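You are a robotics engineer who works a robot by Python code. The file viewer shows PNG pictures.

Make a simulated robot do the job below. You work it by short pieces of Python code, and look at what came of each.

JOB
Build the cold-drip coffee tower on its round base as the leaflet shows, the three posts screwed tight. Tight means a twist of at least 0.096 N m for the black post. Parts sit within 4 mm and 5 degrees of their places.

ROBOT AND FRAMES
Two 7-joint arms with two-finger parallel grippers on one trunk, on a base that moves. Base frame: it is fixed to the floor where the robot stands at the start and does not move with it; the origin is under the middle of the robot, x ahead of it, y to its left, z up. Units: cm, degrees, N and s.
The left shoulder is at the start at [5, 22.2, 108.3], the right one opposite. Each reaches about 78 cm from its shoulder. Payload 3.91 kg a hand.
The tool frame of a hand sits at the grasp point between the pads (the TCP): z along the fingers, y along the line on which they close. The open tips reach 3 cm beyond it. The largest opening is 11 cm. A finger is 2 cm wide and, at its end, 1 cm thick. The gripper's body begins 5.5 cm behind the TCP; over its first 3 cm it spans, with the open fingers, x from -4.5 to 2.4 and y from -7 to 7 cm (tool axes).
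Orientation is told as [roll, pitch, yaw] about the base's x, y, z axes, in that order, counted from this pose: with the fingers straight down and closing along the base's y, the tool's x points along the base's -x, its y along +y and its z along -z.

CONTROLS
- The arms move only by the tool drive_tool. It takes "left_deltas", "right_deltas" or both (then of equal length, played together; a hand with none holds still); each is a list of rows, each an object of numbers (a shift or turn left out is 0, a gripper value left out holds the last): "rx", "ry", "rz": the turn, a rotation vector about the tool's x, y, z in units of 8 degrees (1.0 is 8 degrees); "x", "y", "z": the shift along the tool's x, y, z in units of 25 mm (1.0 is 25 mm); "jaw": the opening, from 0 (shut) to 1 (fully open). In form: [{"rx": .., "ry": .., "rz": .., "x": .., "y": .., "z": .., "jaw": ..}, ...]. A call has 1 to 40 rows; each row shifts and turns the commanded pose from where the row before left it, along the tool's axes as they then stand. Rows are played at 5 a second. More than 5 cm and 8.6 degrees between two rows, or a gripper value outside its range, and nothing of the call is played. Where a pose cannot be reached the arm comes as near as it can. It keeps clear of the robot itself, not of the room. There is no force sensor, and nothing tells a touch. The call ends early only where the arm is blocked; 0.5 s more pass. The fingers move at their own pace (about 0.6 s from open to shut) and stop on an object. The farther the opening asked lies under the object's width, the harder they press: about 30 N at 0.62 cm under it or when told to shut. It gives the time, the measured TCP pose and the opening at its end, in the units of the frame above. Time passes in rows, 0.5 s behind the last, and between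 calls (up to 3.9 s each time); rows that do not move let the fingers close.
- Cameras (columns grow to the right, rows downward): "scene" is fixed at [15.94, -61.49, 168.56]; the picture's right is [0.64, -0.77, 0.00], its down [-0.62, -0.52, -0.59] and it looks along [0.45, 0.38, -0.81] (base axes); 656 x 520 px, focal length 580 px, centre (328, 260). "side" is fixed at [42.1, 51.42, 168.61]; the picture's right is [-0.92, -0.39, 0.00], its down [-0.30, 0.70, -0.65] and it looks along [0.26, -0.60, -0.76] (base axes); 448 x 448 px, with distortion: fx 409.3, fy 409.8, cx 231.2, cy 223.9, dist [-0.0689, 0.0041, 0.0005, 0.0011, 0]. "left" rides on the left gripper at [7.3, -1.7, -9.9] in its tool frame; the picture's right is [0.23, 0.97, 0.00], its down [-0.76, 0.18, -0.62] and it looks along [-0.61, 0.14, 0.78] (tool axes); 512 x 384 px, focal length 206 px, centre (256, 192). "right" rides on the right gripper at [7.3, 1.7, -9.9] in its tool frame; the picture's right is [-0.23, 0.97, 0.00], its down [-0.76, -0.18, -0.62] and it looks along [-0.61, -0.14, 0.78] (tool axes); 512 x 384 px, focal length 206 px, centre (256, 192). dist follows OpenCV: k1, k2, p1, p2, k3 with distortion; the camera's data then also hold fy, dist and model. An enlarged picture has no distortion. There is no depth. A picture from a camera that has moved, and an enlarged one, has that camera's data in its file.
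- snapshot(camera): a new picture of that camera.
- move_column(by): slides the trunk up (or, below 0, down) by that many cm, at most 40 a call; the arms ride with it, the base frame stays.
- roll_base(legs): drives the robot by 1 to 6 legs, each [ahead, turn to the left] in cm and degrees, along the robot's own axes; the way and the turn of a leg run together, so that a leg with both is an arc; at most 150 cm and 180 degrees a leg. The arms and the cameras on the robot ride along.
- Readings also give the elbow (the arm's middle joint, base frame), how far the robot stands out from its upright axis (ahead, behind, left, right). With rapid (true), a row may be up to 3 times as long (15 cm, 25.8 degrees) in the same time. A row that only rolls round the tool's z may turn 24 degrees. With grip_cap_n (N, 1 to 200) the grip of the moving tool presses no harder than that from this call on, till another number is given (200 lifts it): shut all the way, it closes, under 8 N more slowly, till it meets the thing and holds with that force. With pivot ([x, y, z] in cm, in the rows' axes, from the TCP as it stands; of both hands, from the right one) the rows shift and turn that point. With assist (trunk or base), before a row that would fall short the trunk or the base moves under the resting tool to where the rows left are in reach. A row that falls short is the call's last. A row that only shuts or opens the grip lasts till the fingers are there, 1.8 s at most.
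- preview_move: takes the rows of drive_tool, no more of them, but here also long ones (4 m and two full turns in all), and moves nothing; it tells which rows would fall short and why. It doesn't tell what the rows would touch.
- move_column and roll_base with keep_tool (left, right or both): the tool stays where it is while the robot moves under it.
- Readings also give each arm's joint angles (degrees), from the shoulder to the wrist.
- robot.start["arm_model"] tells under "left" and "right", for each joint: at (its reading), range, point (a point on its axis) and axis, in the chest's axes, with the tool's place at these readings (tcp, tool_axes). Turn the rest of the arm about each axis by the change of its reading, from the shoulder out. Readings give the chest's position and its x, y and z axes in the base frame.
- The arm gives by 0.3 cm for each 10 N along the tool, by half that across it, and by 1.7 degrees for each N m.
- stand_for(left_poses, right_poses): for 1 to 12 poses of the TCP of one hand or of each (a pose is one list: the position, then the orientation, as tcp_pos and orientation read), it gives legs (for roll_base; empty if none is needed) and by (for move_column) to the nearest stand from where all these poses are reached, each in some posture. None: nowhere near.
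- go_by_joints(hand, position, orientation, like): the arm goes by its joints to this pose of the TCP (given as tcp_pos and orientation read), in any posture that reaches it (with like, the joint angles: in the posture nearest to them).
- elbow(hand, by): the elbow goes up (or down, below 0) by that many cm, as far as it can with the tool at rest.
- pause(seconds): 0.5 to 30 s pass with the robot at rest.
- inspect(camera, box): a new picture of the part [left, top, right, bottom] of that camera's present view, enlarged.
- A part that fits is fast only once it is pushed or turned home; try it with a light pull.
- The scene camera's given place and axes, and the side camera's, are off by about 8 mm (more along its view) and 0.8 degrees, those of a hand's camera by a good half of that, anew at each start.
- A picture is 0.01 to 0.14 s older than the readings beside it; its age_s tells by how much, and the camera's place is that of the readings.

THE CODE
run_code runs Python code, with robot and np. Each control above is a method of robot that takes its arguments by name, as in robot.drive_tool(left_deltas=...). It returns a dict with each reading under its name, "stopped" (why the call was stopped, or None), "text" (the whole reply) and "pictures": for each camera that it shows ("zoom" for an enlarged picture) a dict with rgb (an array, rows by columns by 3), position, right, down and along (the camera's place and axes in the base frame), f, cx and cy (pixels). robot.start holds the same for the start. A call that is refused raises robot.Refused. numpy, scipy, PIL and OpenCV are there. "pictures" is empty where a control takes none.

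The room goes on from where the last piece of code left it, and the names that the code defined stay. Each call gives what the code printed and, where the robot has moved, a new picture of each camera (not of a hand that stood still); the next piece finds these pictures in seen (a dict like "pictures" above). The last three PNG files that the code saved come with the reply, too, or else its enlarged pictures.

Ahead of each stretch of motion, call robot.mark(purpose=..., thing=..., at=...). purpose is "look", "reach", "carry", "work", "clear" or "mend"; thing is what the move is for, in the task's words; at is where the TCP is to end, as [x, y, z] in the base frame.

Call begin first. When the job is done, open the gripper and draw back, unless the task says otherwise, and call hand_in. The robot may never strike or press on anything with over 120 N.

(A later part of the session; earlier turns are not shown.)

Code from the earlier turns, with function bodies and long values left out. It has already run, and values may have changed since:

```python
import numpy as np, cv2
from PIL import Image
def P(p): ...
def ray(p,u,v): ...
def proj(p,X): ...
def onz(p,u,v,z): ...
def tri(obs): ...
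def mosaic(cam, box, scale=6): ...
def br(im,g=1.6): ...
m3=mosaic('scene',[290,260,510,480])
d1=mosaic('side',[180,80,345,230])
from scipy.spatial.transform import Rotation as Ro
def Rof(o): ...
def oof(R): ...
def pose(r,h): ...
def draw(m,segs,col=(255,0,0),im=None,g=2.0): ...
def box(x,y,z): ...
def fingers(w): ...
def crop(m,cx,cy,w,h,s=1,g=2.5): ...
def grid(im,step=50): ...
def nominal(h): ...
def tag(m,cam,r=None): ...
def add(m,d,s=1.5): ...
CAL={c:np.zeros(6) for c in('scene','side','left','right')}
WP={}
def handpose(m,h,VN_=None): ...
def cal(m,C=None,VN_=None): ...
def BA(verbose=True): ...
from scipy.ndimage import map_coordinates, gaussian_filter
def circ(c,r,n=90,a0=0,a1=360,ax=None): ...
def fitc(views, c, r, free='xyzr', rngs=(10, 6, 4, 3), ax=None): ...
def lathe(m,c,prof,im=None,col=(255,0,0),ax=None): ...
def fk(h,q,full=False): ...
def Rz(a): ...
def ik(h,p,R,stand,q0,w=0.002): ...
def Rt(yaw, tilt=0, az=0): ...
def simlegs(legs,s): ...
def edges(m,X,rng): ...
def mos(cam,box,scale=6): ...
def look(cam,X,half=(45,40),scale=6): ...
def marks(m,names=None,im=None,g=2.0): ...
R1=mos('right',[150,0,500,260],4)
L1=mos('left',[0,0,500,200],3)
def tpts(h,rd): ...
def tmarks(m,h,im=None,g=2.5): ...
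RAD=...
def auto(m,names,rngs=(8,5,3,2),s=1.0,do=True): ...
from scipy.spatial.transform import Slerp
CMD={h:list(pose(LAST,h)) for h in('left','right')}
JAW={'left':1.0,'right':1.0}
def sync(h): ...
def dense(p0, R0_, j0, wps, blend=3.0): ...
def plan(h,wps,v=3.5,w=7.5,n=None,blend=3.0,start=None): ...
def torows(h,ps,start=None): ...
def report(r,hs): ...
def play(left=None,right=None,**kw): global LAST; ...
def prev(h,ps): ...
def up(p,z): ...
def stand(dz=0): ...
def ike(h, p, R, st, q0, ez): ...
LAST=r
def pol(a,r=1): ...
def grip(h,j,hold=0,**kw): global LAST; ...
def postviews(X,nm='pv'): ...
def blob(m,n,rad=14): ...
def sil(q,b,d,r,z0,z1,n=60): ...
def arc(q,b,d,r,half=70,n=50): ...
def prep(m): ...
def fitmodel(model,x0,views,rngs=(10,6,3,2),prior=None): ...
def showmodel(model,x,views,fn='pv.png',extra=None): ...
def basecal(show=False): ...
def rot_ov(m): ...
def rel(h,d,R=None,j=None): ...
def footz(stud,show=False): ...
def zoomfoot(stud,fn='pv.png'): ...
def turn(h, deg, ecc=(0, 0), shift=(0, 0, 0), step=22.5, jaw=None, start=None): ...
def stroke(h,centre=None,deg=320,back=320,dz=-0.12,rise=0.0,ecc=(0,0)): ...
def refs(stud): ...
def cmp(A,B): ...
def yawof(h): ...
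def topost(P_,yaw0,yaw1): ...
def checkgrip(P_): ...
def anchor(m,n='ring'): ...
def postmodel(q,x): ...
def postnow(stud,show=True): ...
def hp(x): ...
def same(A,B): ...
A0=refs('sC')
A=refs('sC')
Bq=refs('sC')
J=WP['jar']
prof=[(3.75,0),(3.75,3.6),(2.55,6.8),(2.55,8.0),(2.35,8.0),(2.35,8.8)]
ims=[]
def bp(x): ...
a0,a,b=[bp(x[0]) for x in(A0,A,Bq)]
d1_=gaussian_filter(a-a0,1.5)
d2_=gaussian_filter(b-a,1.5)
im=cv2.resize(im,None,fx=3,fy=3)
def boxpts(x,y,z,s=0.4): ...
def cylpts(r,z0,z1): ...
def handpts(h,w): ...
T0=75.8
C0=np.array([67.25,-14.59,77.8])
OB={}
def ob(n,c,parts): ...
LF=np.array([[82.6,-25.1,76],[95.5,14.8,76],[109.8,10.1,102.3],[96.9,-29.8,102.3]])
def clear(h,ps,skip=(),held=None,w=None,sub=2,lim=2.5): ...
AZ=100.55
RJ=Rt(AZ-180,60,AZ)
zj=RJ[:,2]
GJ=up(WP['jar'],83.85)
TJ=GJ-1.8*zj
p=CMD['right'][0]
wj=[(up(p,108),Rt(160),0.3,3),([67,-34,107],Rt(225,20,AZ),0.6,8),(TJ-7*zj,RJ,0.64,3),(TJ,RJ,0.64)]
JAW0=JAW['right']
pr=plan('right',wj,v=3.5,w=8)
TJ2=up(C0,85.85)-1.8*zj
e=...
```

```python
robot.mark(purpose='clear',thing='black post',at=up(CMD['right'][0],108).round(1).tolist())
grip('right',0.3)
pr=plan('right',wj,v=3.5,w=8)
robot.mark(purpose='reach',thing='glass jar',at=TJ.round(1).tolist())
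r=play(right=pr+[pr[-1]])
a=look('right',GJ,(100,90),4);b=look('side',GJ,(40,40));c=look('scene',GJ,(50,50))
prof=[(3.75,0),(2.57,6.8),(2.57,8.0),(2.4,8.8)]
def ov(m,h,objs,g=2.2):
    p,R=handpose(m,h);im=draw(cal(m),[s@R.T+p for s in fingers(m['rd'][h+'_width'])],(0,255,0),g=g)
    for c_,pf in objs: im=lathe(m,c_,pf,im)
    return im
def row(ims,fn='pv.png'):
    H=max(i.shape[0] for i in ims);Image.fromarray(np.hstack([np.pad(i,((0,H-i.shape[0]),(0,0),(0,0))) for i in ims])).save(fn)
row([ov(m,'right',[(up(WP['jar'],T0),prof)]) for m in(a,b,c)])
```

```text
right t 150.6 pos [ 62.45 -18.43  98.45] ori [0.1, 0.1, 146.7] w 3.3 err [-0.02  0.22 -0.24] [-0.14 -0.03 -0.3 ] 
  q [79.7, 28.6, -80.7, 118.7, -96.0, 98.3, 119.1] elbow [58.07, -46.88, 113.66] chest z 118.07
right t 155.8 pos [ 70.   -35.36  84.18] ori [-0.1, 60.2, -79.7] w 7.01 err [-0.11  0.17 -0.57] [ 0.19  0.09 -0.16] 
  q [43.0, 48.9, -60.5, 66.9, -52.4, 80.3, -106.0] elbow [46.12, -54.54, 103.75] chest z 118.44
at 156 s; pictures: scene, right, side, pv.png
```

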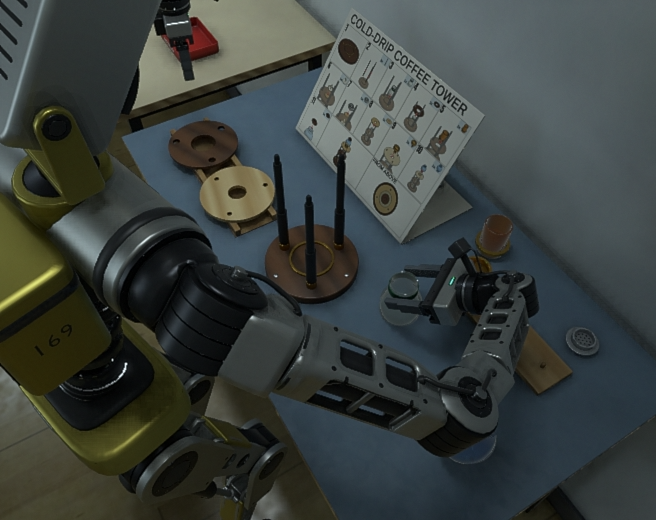

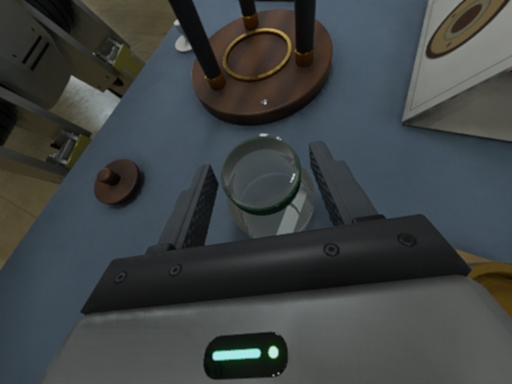

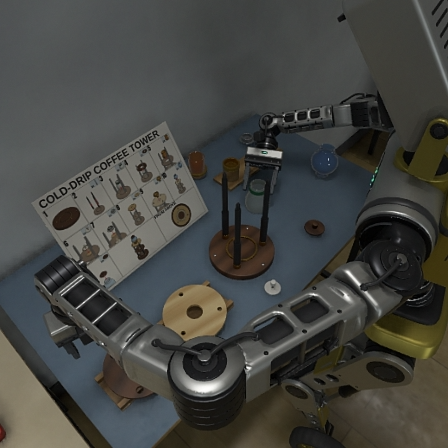

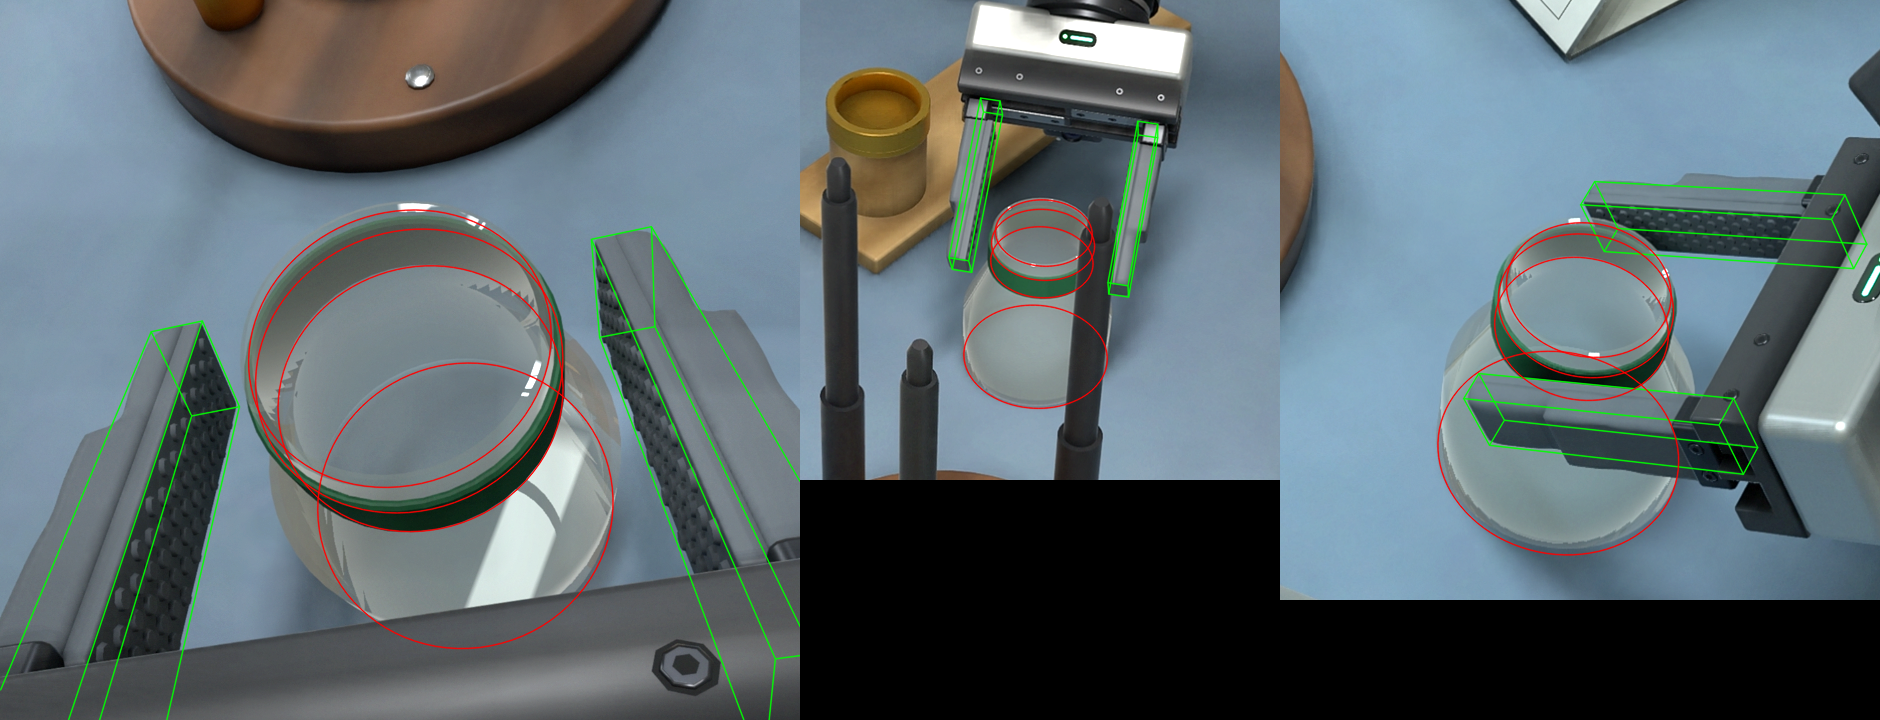

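```python
PS=mos('scene',[260,140,365,300]);PD=mos('side',[205,160,290,285])
PT={}
for k in'ABC':
    S=WP['s'+k]
    def f(q,x):
        b=np.array([x[0],x[1],77.8]);d=np.array([x[2]/20,x[3]/20,1.]);d/=np.linalg.norm(d)
        return sil(q,b,d,1.0,2.2,10.2)+sil(q,b,d,0.70,11.5,22.2)+sil(q,b,d,0.47,22.9,23.6,8)
    x,e,n=fitmodel(f,[S[0],S[1],0,0],[PS,PD],rngs=(4,3,2));PT[k]=np.array([x[0]+x[2]*1.2,x[1]+x[3]*1.2,102.2]);print(k,(x[:2]-S[:2]).round(2),x[2:].round(2),e,PT[k].round(2))
im=[]
for m in(PS,PD):
    i=None
    for k in'ABC': i=lathe(m,up(WP['s'+k],77.8),[(1.03,0),(1.0,10.5),(.7,22.6),(.3,24.4)],i)
    im.append(i)
row(im)
def resync(h,off=None):
    p,R=pose(LAST,h);CMD[h][0]=p if off is None else CMD[h][0]+np.array(off,float)
resync('right')
robot.mark(purpose='reach',thing='glass jar',at=TJ.round(1).tolist())
r=play(right=[((CMD['right'][0]+TJ)/2,RJ,0.6),(TJ,RJ,0.55),(TJ,RJ,0.52)])
grip('right',0.0,grip_cap_n=15)
```

```text
A [-0.04  0.  ] [ 0.01 -0.04] 0.81 [ 66.08  -8.55 102.2 ]
B [-0.04 -0.07] [-0.01 -0.02] 0.62 [ 73.05 -16.71 102.2 ]
C [-0.03 -0.05] [-0.   -0.03] 0.67 [ 62.49 -18.69 102.2 ]
right t 157.0 pos [ 70.13 -35.65  85.02] ori [0.0, 60.0, -79.5] w 5.69 err [ 0.02 -0.12  0.27] [-0.    0.   -0.05] 
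  q [43.6, 49.5, -60.3, 67.4, -52.3, 80.9, -105.5] elbow [46.03, -54.85, 104.14] chest z 118.44
right t 157.6 pos [ 70.12 -35.65  85.02] ori [0.2, 60.2, -79.6] w 5.29 err [ 0.01 -0.12  0.27] [ 0.21 -0.06 -0.32] 
  q [43.6, 49.5, -60.3, 67.4, -52.3, 80.9, -105.5] elbow [46.03, -54.85, 104.14] chest z 118.43
at 158 s; pictures: scene, right, side, pv.png
```

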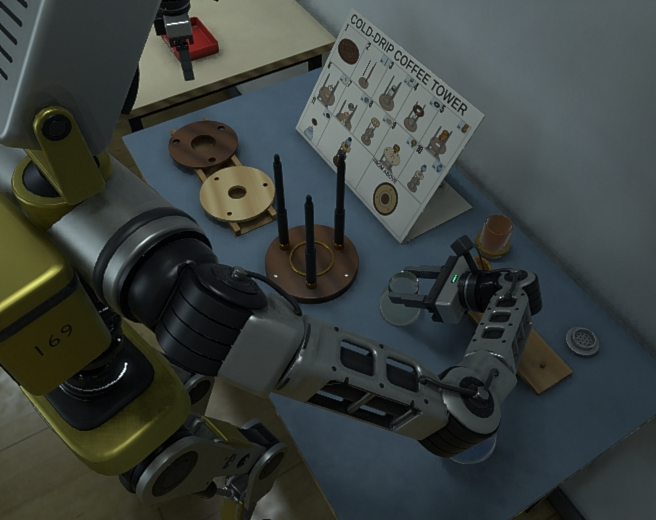

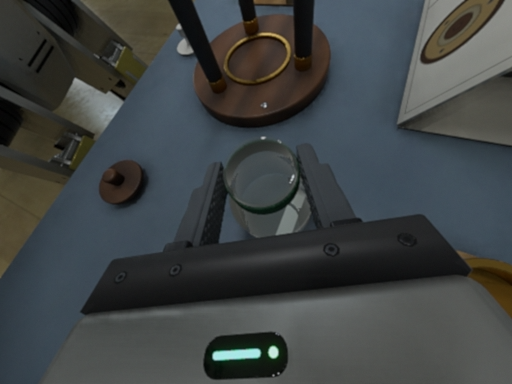

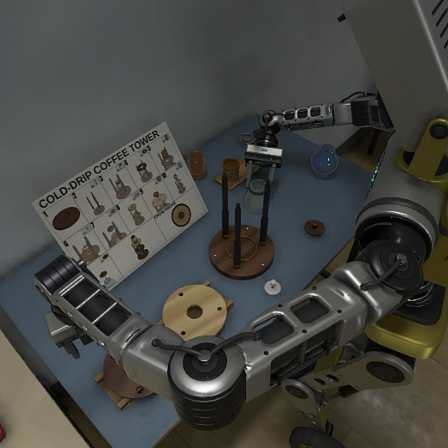

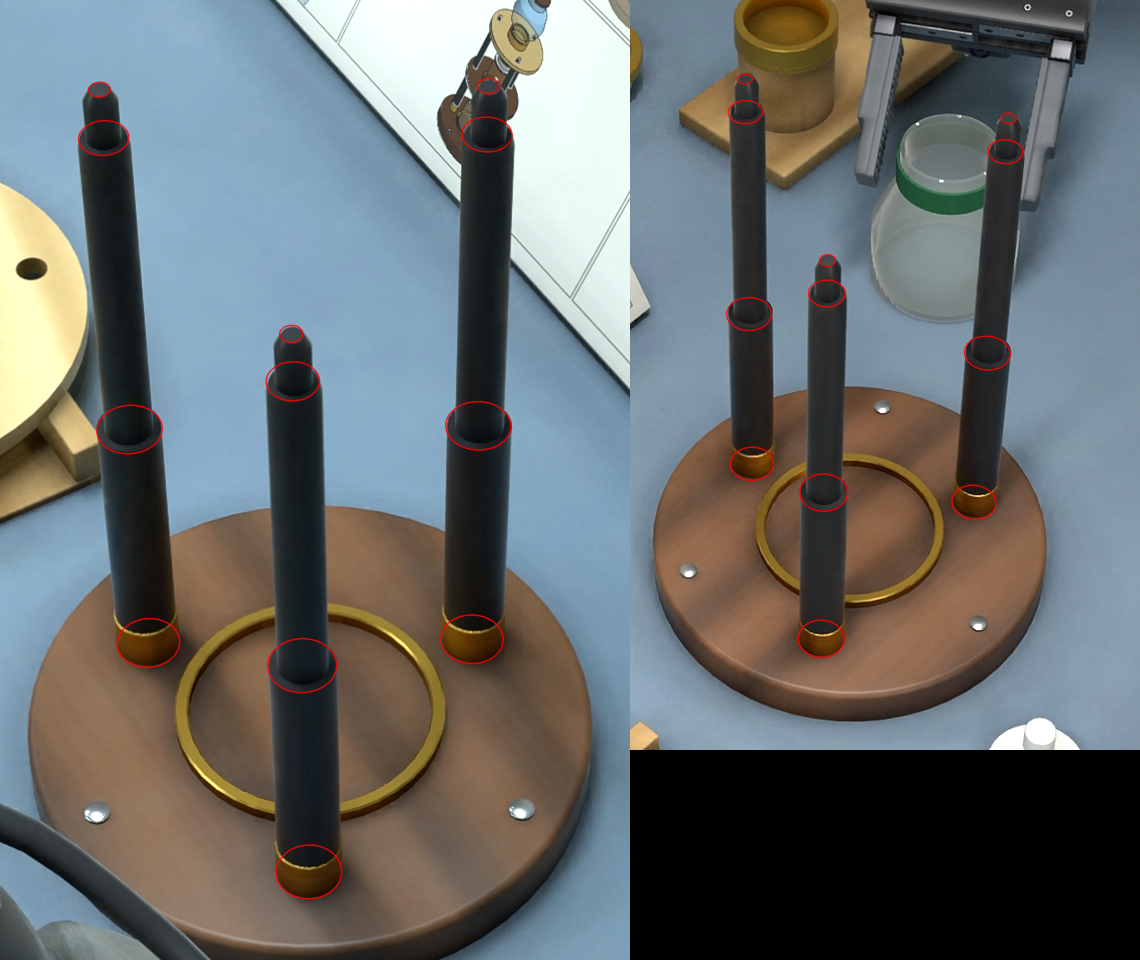

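```python
C0=np.array([67.23,-14.62,77.8]);ua=pol(AZ)
offJ=CMD['right'][0]-up(WP['jar'],T0)   # commanded TCP minus the jar's foot
def jarT(d,z): return up(C0-ua*d,z)+offJ
pr=plan('right',[(CMD['right'][0]+[0,0,3.4],RJ,None,2),(jarT(12,79.3),RJ,None,2),(jarT(6.5,79.2),RJ)],v=2.2)
robot.mark(purpose='carry',thing='glass jar',at=jarT(0,77.8).round(1).tolist())
r=play(right=pr+[pr[-1]])
def jarmodel(q,x):
    b=x[:3];d=np.array([x[3]/10,x[4]/10,1.]);d/=np.linalg.norm(d)
    o=[arc(q,b+6.8*d,d,2.6,45),arc(q,b+8.0*d,d,2.6,45)]
    if q['cam']!='right': o+=[arc(q,b,d,3.75,85)]+sil(q,b,d,3.75,0.2,3.2,20)
    return o
def jarnow(g):
    vs=[look('side',g+[0,0,4],(40,45)),look('scene',g+[0,0,4],(55,55))]
    x,e,n=fitmodel(jarmodel,[*g,0,0],vs,rngs=(8,5,3,2));d=x[:3]-C0
    print('jar foot',x.round(2),'res',e,'along',(d@ua).round(2),'lateral',(d@pol(AZ+90)).round(2));showmodel(jarmodel,x,vs);return x
x=jarnow(up(C0-ua*6.5,79.2))
```

```text
right t 160.1 pos [ 68.81 -22.64  88.58] ori [0.1, 60.2, -79.6] w 5.3 err [ 0.1  -0.1   0.43] [ 0.21 -0.01 -0.24] 
  q [46.1, 45.7, -64.9, 88.5, -58.0, 64.0, -85.5] elbow [47.78, -53.42, 103.8] chest z 118.14
jar foot [ 68.13 -21.24  79.39   0.47   0.09] res 0.85 along -6.68 lateral 0.33
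at 160 s; pictures: scene, right, side, pv.png
```

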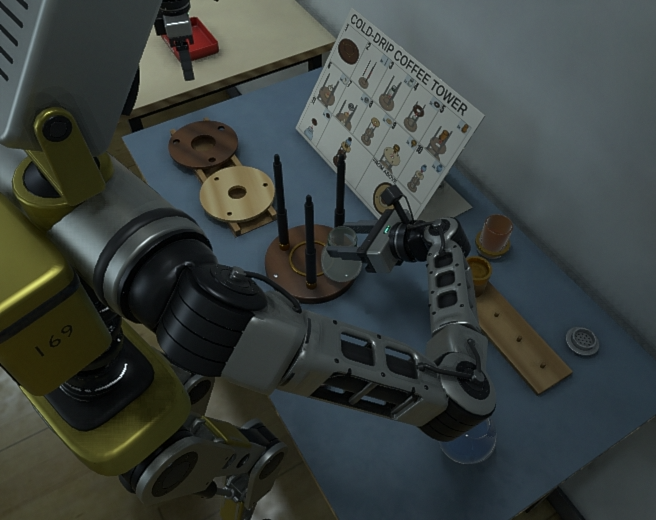

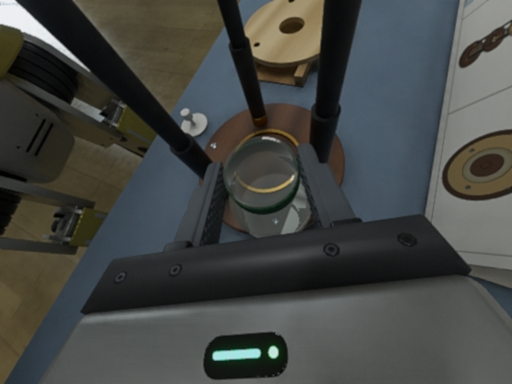

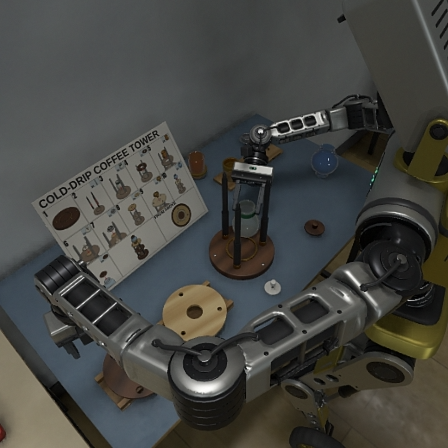

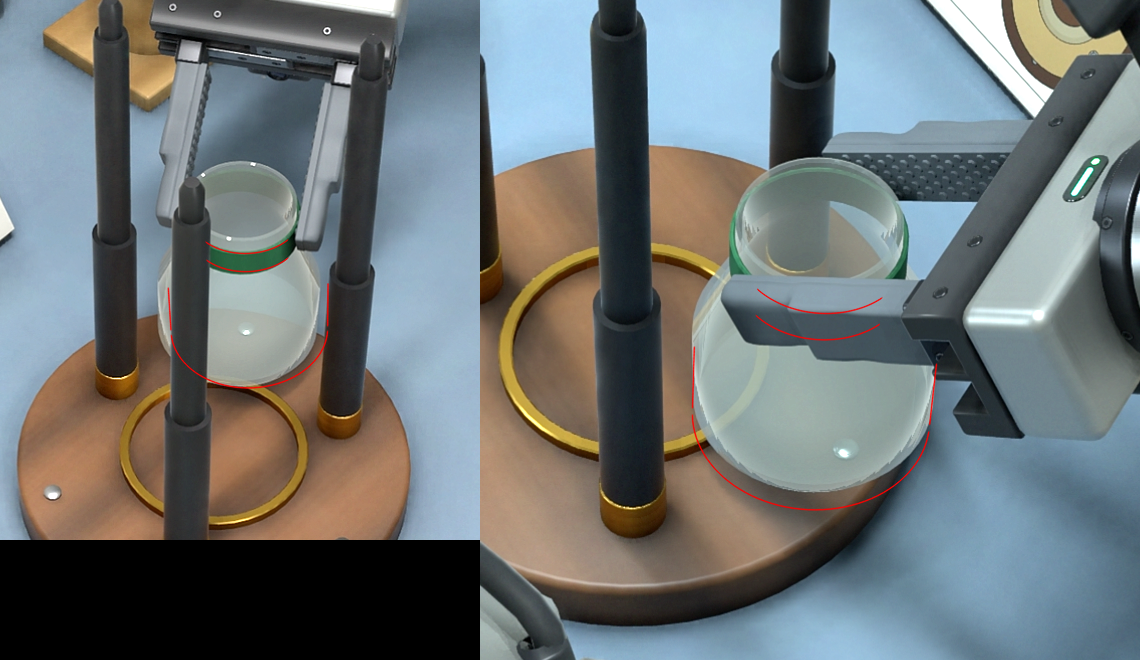

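```python
jrel=up(WP['jar'],T0)-np.array([70.12,-35.65,85.02])
def jarshow():
    g=pose(LAST,'right')[0]+jrel;d=g-C0;print('foot by reading',g.round(2),'along',(d@ua).round(2),'lateral',(d@pol(AZ+90)).round(2))
    vs=[look('side',g+[0,0,4],(30,35)),look('scene',g+[0,0,4],(45,45))]
    vs=[crop(vs[0],180,210,300,360,2.4),crop(vs[1],270,270,480,500,1.7)]
    row([lathe(m,g,[(3.75,0),(3.75,3.6),(2.42,8.8)]) for m in vs])
jarshow()
```

```text
foot by reading [ 68.52 -20.99  79.36] along -6.49 lateral -0.1
at 160 s; pictures: pv.png
```

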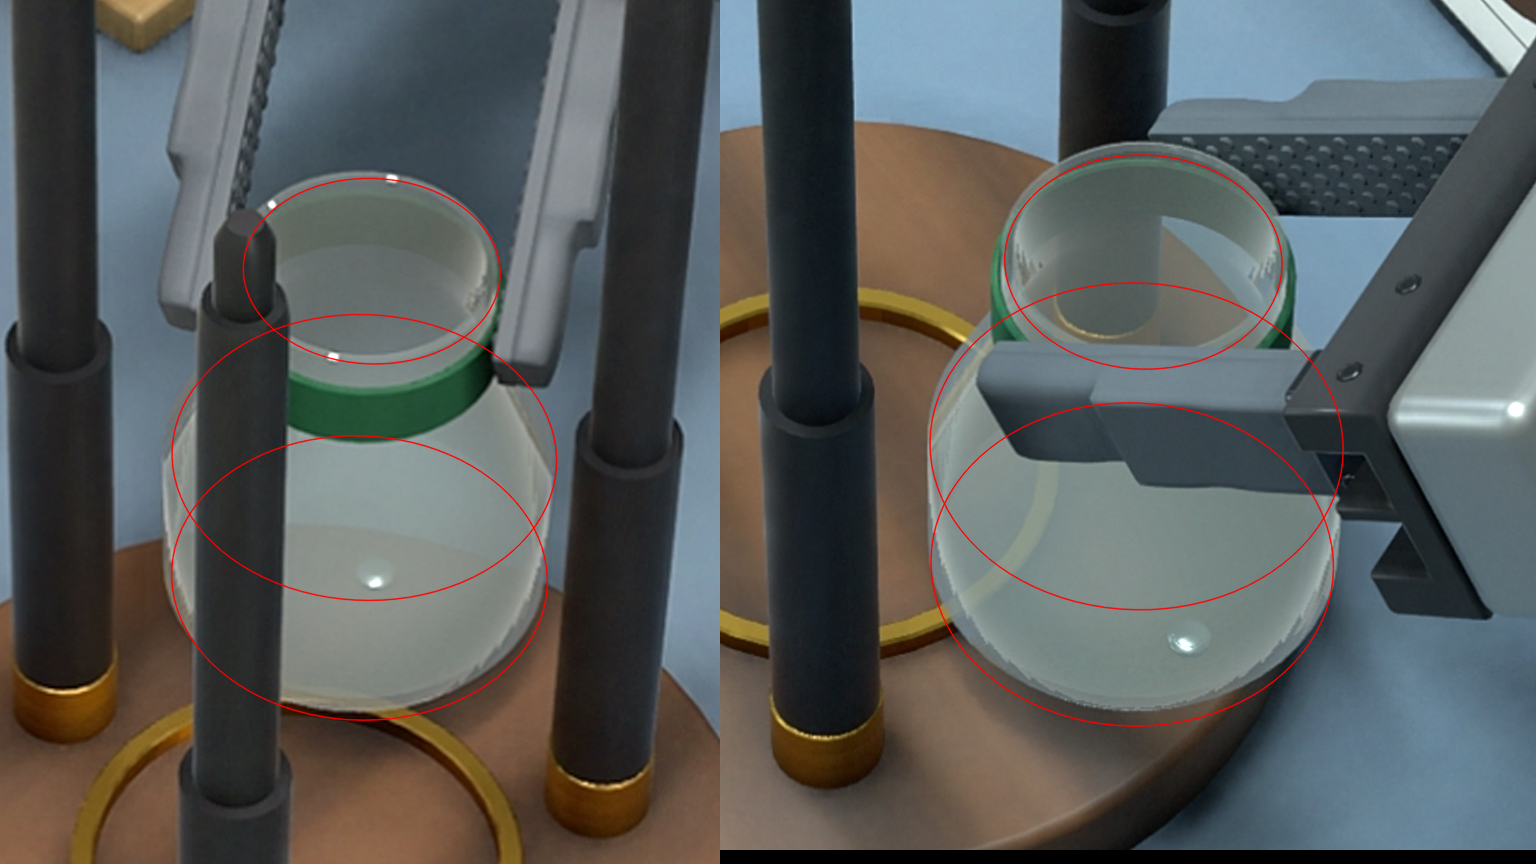

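```python
lat=pol(AZ+90)*0.14
p=CMD['right'][0].copy();e=p+ua*6.49+lat
pr=plan('right',[(p+ua*1.2+lat,RJ),(e,RJ,None,0.5),(e+[0,0,-0.75],RJ)],v=1.1,blend=0.5)
r=play(right=pr)
jarshow()
```

```text
right t 162.4 pos [ 67.58 -16.39  87.82] ori [-0.1, 60.1, -79.7] w 5.3 err [ 0.2  -0.2   0.42] [ 0.09  0.07 -0.16] 
  q [46.0, 39.9, -68.2, 92.3, -64.1, 56.7, -78.2] elbow [49.18, -51.28, 102.02] chest z 118.14
foot by reading [ 67.29 -14.74  78.6 ] along -0.13 lateral -0.03
at 162 s; pictures: scene, right, side, pv.png
```

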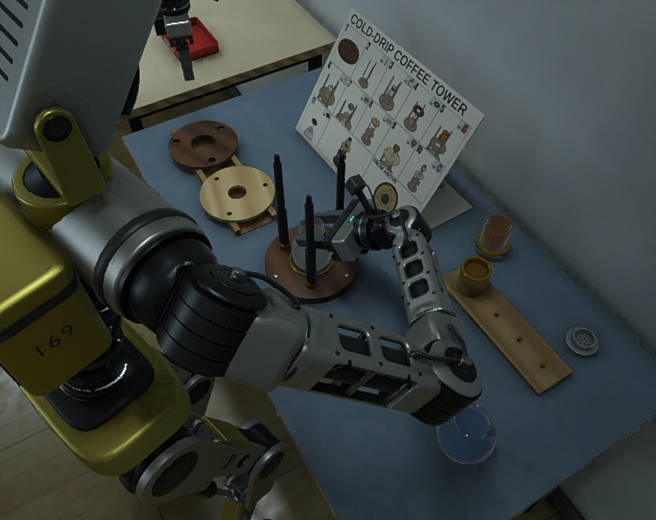

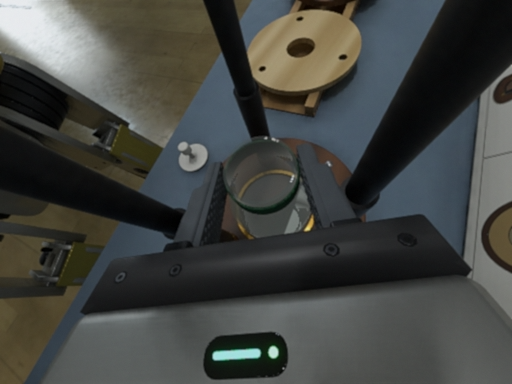

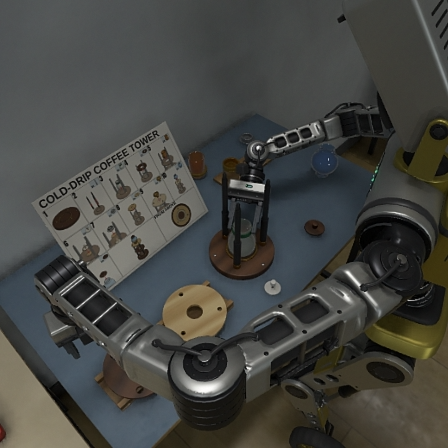

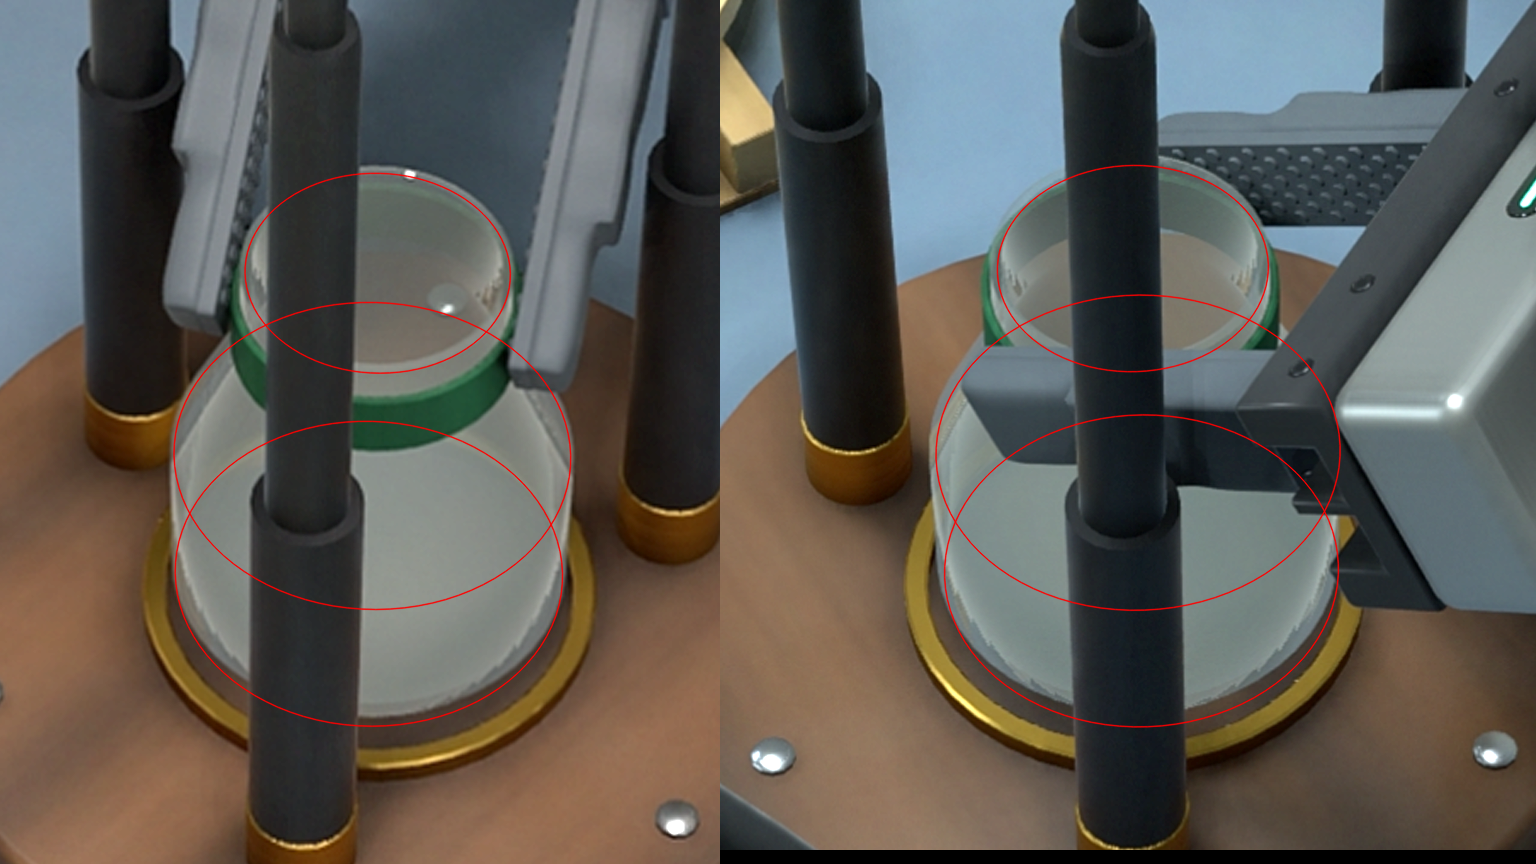

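```python
p=CMD['right'][0]+ua*0.05
r=play(right=[(p+[0,0,-d],RJ,0.) for d in(.2,.5,.8,1.0,1.08)])
jarshow()
```

```text
right t 163.6 pos [ 67.62 -16.23  86.94] ori [0.1, 60.2, -79.5] w 5.3 err [ 0.25 -0.09  0.62] [ 0.21 -0.01 -0.14] 
  q [45.1, 39.2, -68.2, 90.8, -64.0, 56.7, -79.9] elbow [49.07, -51.21, 101.57] chest z 118.16
foot by reading [ 67.33 -14.58  77.72] along 0.02 lateral -0.1
at 164 s; pictures: scene, right, side, pv.png
```

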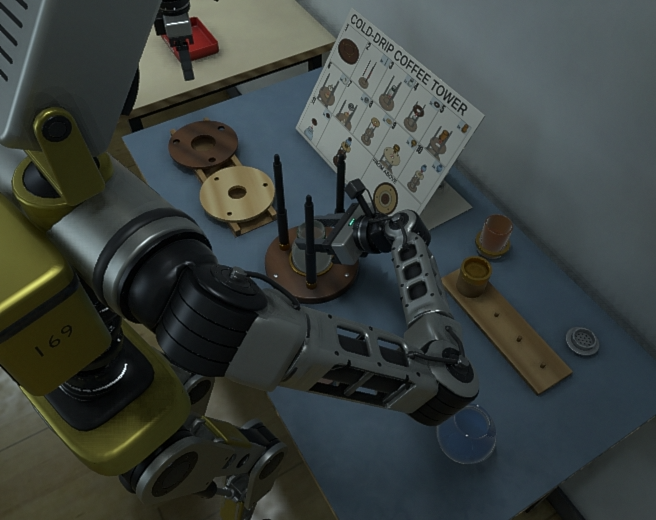

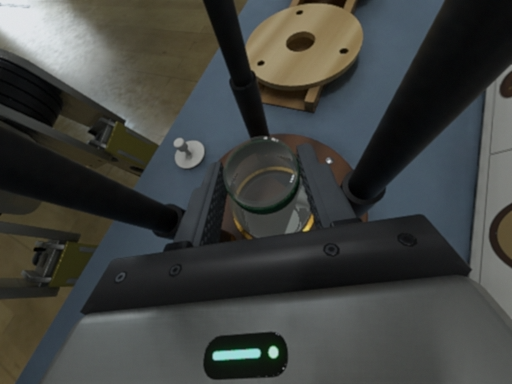

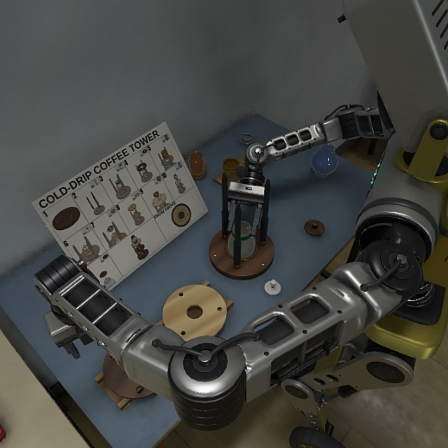

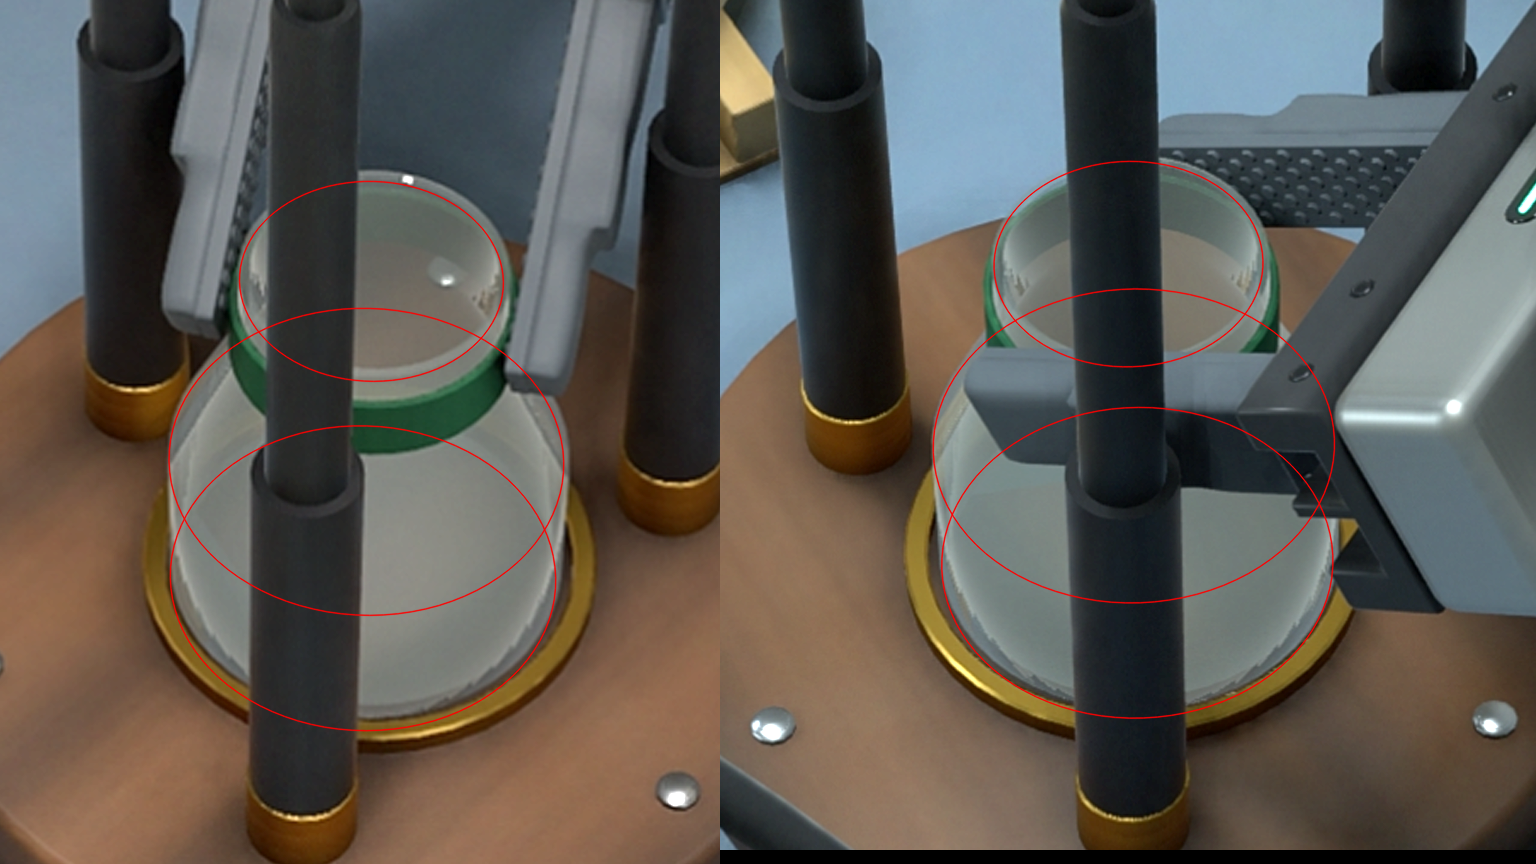

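```python
L4=mos('left',[205,15,385,175],6)
Dc=WP['Dc'].copy();print(Dc,WP['Lc'],[round(np.degrees(np.arctan2(*(WP[k]-Dc)[1::-1])),2) for k in('D1','D2','D3')],[round(np.degrees(np.arctan2(*(WP[k]-WP['Lc'])[1::-1])),2) for k in('L1','L2','L3')],[round(np.degrees(np.arctan2(*(WP[k]-(WP['sA']+WP['sB']+WP['sC'])/3)[1::-1])),2) for k in('sA','sB','sC')])
def foot(T,R,w,z): 
    o=[]
    for s in(1,-1):
        X=np.array([[-1,s*w/2,0],[1,s*w/2,0],[1,s*(w/2+1),0],[-1,s*(w/2+1),0],[-1,s*w/2,0]])@R.T+T;X[:,2]=z;o.append(X)
    return o
TD=Dc+pol(55.5,5.375)
Image.fromarray(draw(cal(L4),foot(TD,Rt(145.5),6.6,77.8)+[circ(Dc,7.9),circ(Dc,2.85)],g=2.2)).save('pv.png')
```

```text
[76.17407601 25.74896722 78.67264344] [70.17330295  8.75633455 78.68464943] [np.float64(125.62), np.float64(5.56), np.float64(-114.55)] [np.float64(90.53), np.float64(-29.43), np.float64(-149.41)] [np.float64(100.65), np.float64(-19.21), np.float64(-139.52)]
at 164 s; pictures: pv.png
```

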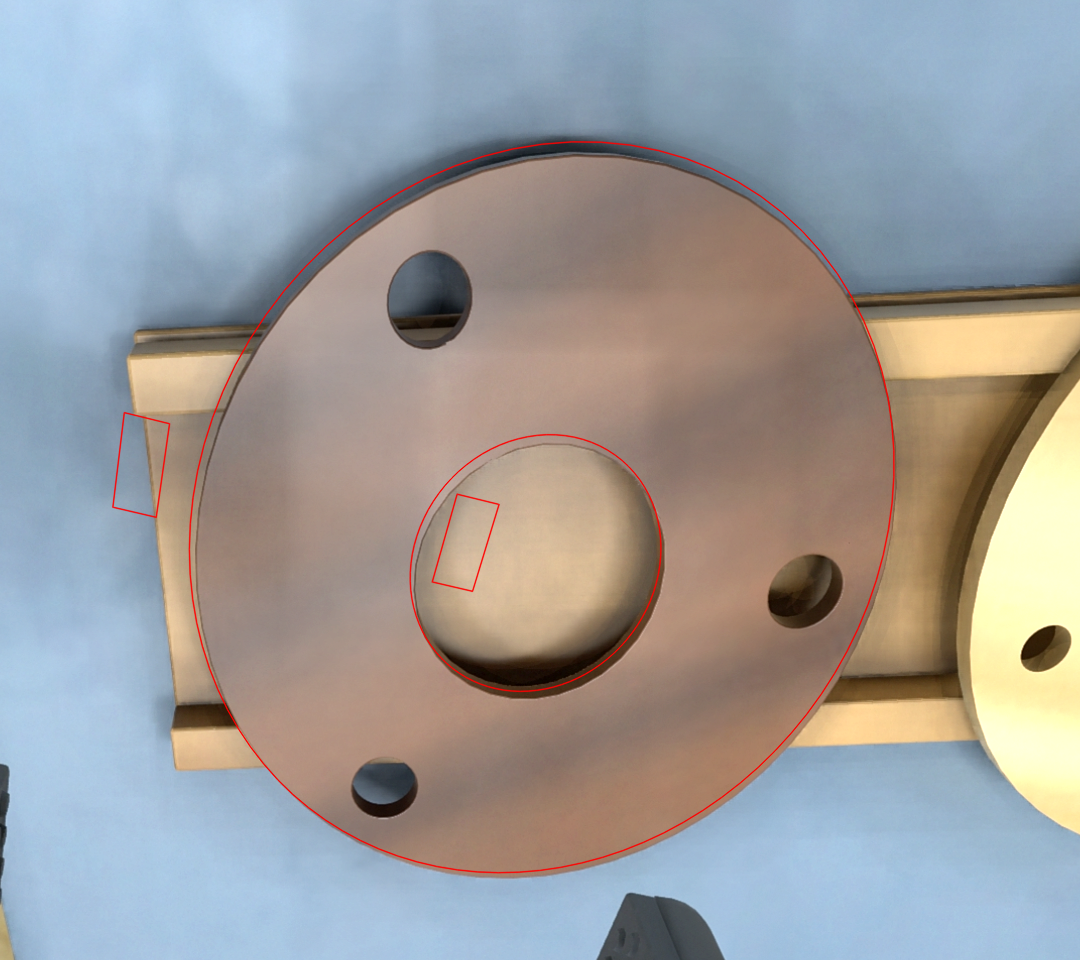

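```python
RAD['Dc']=(2.85,7.9)
print(anchor(L4,'Dc'));pL,RL=handpose(L4,'left');print('left true',pL.round(2),'read',LAST['left_tcp_pos'],LAST['left_orientation'],'cmd',CMD['left'][0].round(2))
CMD['left'][0]=pL.copy()
robot.mark(purpose='clear',thing='glass jar',at=(CMD['right'][0]-zj*9).round(1).tolist())
r=play(right=[(CMD['right'][0]+[0,0,.12],RJ,0.)]);grip('right',0.52)
resync('right',[.1,-.1,.45])
p=CMD['right'][0]
pr=plan('right',[(p-zj*3.5,RJ,0.52,0.5),(p-zj*9,RJ,0.55,3),([75,-42,97],RJ,0.62)],v=2.6)
RD=Rt(150);TD=up(Dc+pol(60,5.285),80.6)
pl=plan('left',[(up(TD,86),RD,0.62,2),(up(TD,80.6),RD,0.62)],n=len(pr))
ob('jar',C0,[(3.8,77.8,82),(3.2,82,84),(2.62,84,86.6)])
clear('right',pr);clear('left',pl,skip=['dark'])
robot.mark(purpose='reach',thing='dark plate',at=TD.round(1).tolist())
r=play(left=pl+[pl[-1]],right=pr)
a=mos('left',[60,0,460,270],3);b=look('side',TD,(45,45));c=look('scene',TD,(50,50))
row([ov(m,'left',[(up(Dc,77.87),[(7.9,.8),(2.85,.8)])]) for m in(a,c)])
```

```text
(array([0.21, 0.03]), 0.46)
left true [79.35 30.21 97.86] read [79.14, 30.18, 97.86] [0.3, 0.0, 145.6] cmd [79.23 30.09 98.  ]
right t 163.9 pos [ 67.62 -16.23  86.94] ori [0.1, 60.3, -79.5] w 5.3 err [ 0.25 -0.09  0.5 ] [ 0.3   0.01 -0.14] 
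  q [45.1, 39.2, -68.2, 90.8, -63.9, 56.7, -79.9] elbow [49.02, -51.25, 101.41] chest z 118.15
right t 164.5 pos [ 67.44 -16.21  86.75] ori [0.2, 60.3, -79.5] w 5.67 err [ 0.07 -0.07  0.31] [ 0.31 -0.04 -0.22] 
  q [44.9, 39.2, -68.2, 90.7, -64.0, 56.6, -80.1] elbow [49.04, -50.83, 101.41] chest z 118.13
clearances [(('postC', 'finger'), (0.14, 0)), (('jar', 'finger'), (0.17, 0)), (('postB', 'finger'), (0.32, 1)), (('postC', 'body'), (1.91, 0)), (('postB', 'body'), (1.94, 0))]
clearances [(('table', 'finger'), (1.8, 13))]
left t 167.7 pos [78.63 30.23 80.81] ori [0.2, -0.1, 150.1] w 6.81 err [-0.19 -0.1   0.21] [-0.12  0.19  0.1 ] 
  q [79.9, 55.4, -112.8, 66.5, -82.3, 59.3, -16.7] elbow [53.87, 34.04, 114.45] chest z 118.29
right t 167.7 pos [ 74.78 -42.15  96.93] ori [0.1, 60.1, -79.6] w 6.75 err [-0.22 -0.15 -0.07] [ 0.11 -0.03 -0.24] 
  q [59.8, 50.9, -58.3, 57.0, -50.5, 98.1, -99.5] elbow [48.93, -55.57, 108.89] chest z 118.29
at 168 s; pictures: scene, right, left, side, pv.png
```

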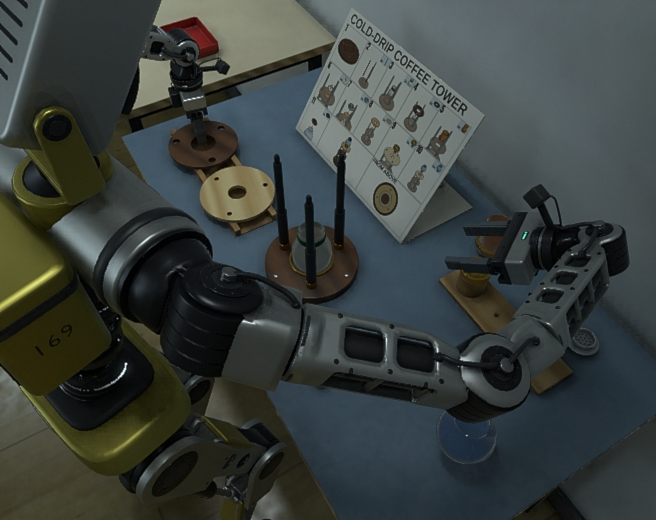

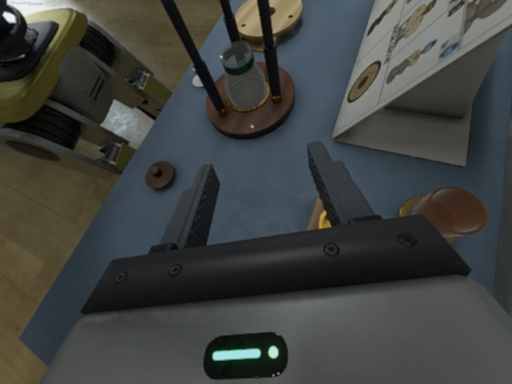

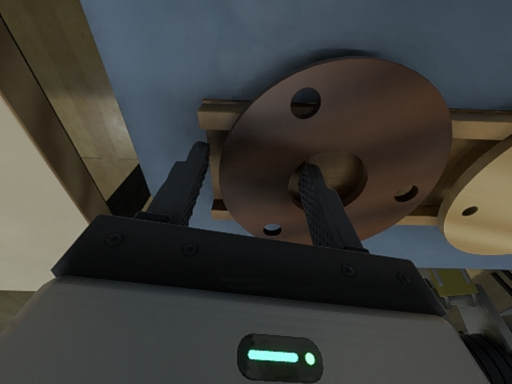

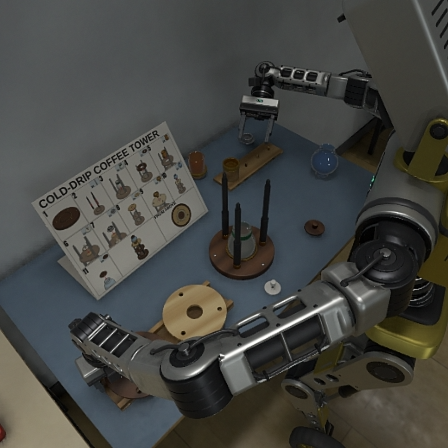

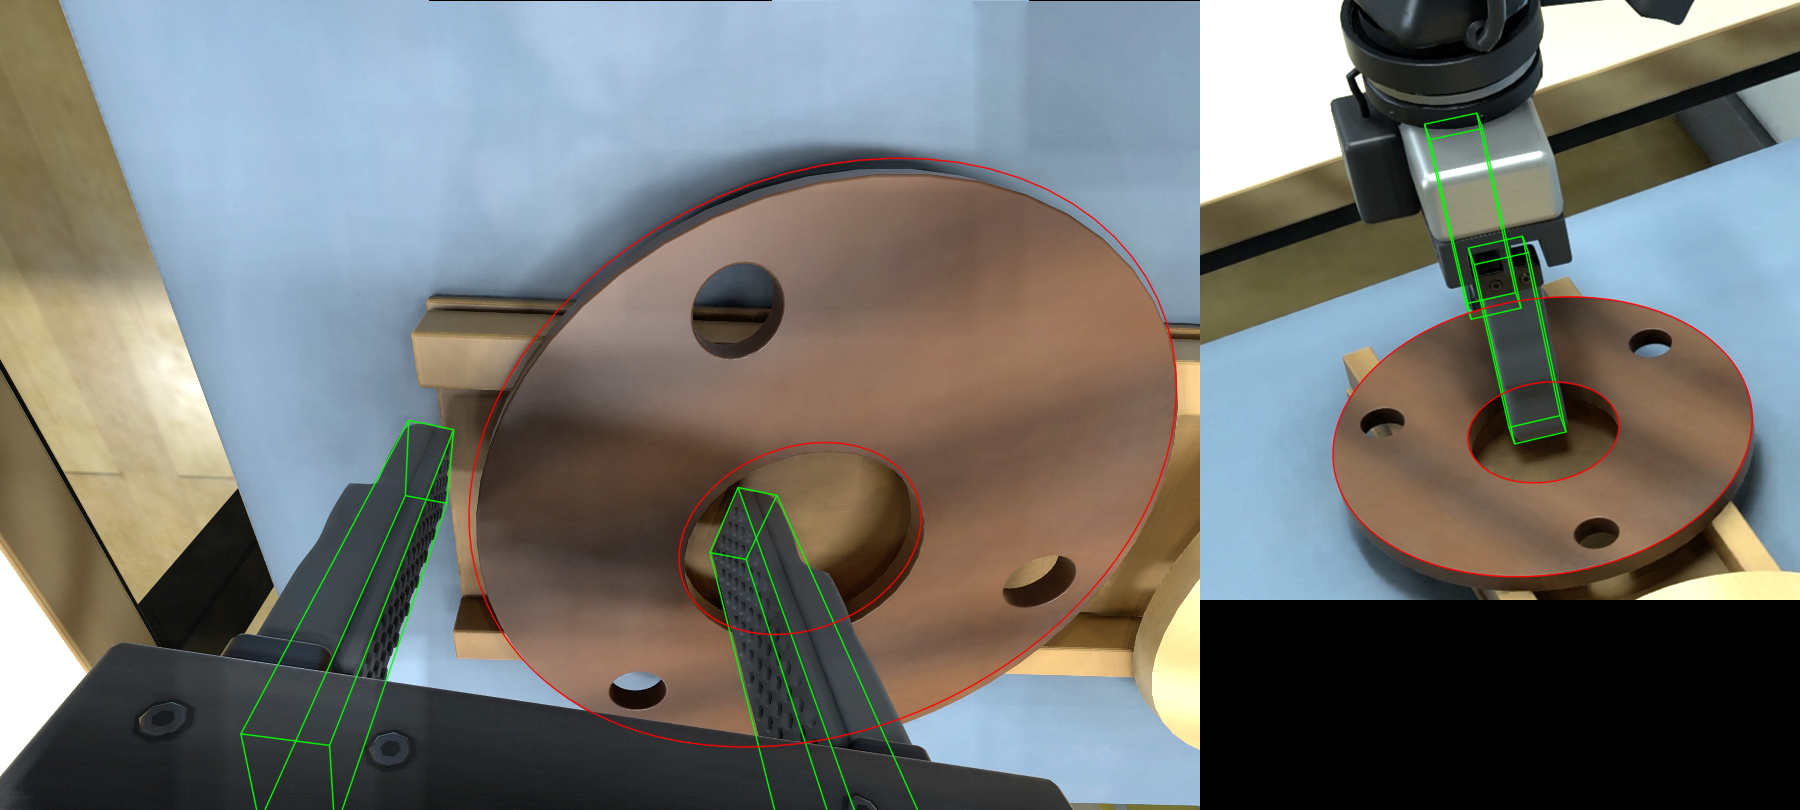

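```python
PL={'dark':(2.85,0.85),'light':(2.0,0.555)}
def platemodel(kind,arcs=None):
    ri,rh=PL[kind]
    def f(q,x):
        # x: centre of the top face, hole angle, slopes per 10 cm
        A=Ro.from_rotvec([-x[5]/10,x[4]/10,0]).as_matrix() if len(x)>4 else np.eye(3)
        o=[circ([0,0,0],7.9,160),circ([0,0,0],ri,70)]+[circ(pol(x[3]+120*k,6.2),rh,40) for k in range(3)]
        return [s@A.T+x[:3] for s in o]
    return f
a=mos('left',[200,40,470,260],5)
x,e,n=fitmodel(platemodel('dark'),[Dc[0]-.2,Dc[1],Dc[2],5.55],[a],rngs=(10,6,3,2));p,R=handpose(a,'left')
print(x.round(2),e,n,'known',Dc.round(2),'centre in tool',(R.T@(x[:3]-p)).round(2))
showmodel(platemodel('dark'),x,[a])
```

```text
[75.92 25.68 78.69  5.62] 0.6 290 known [76.17 25.75 78.67] centre in tool [-0.08  5.29  2.14]
at 168 s; pictures: pv.png
```

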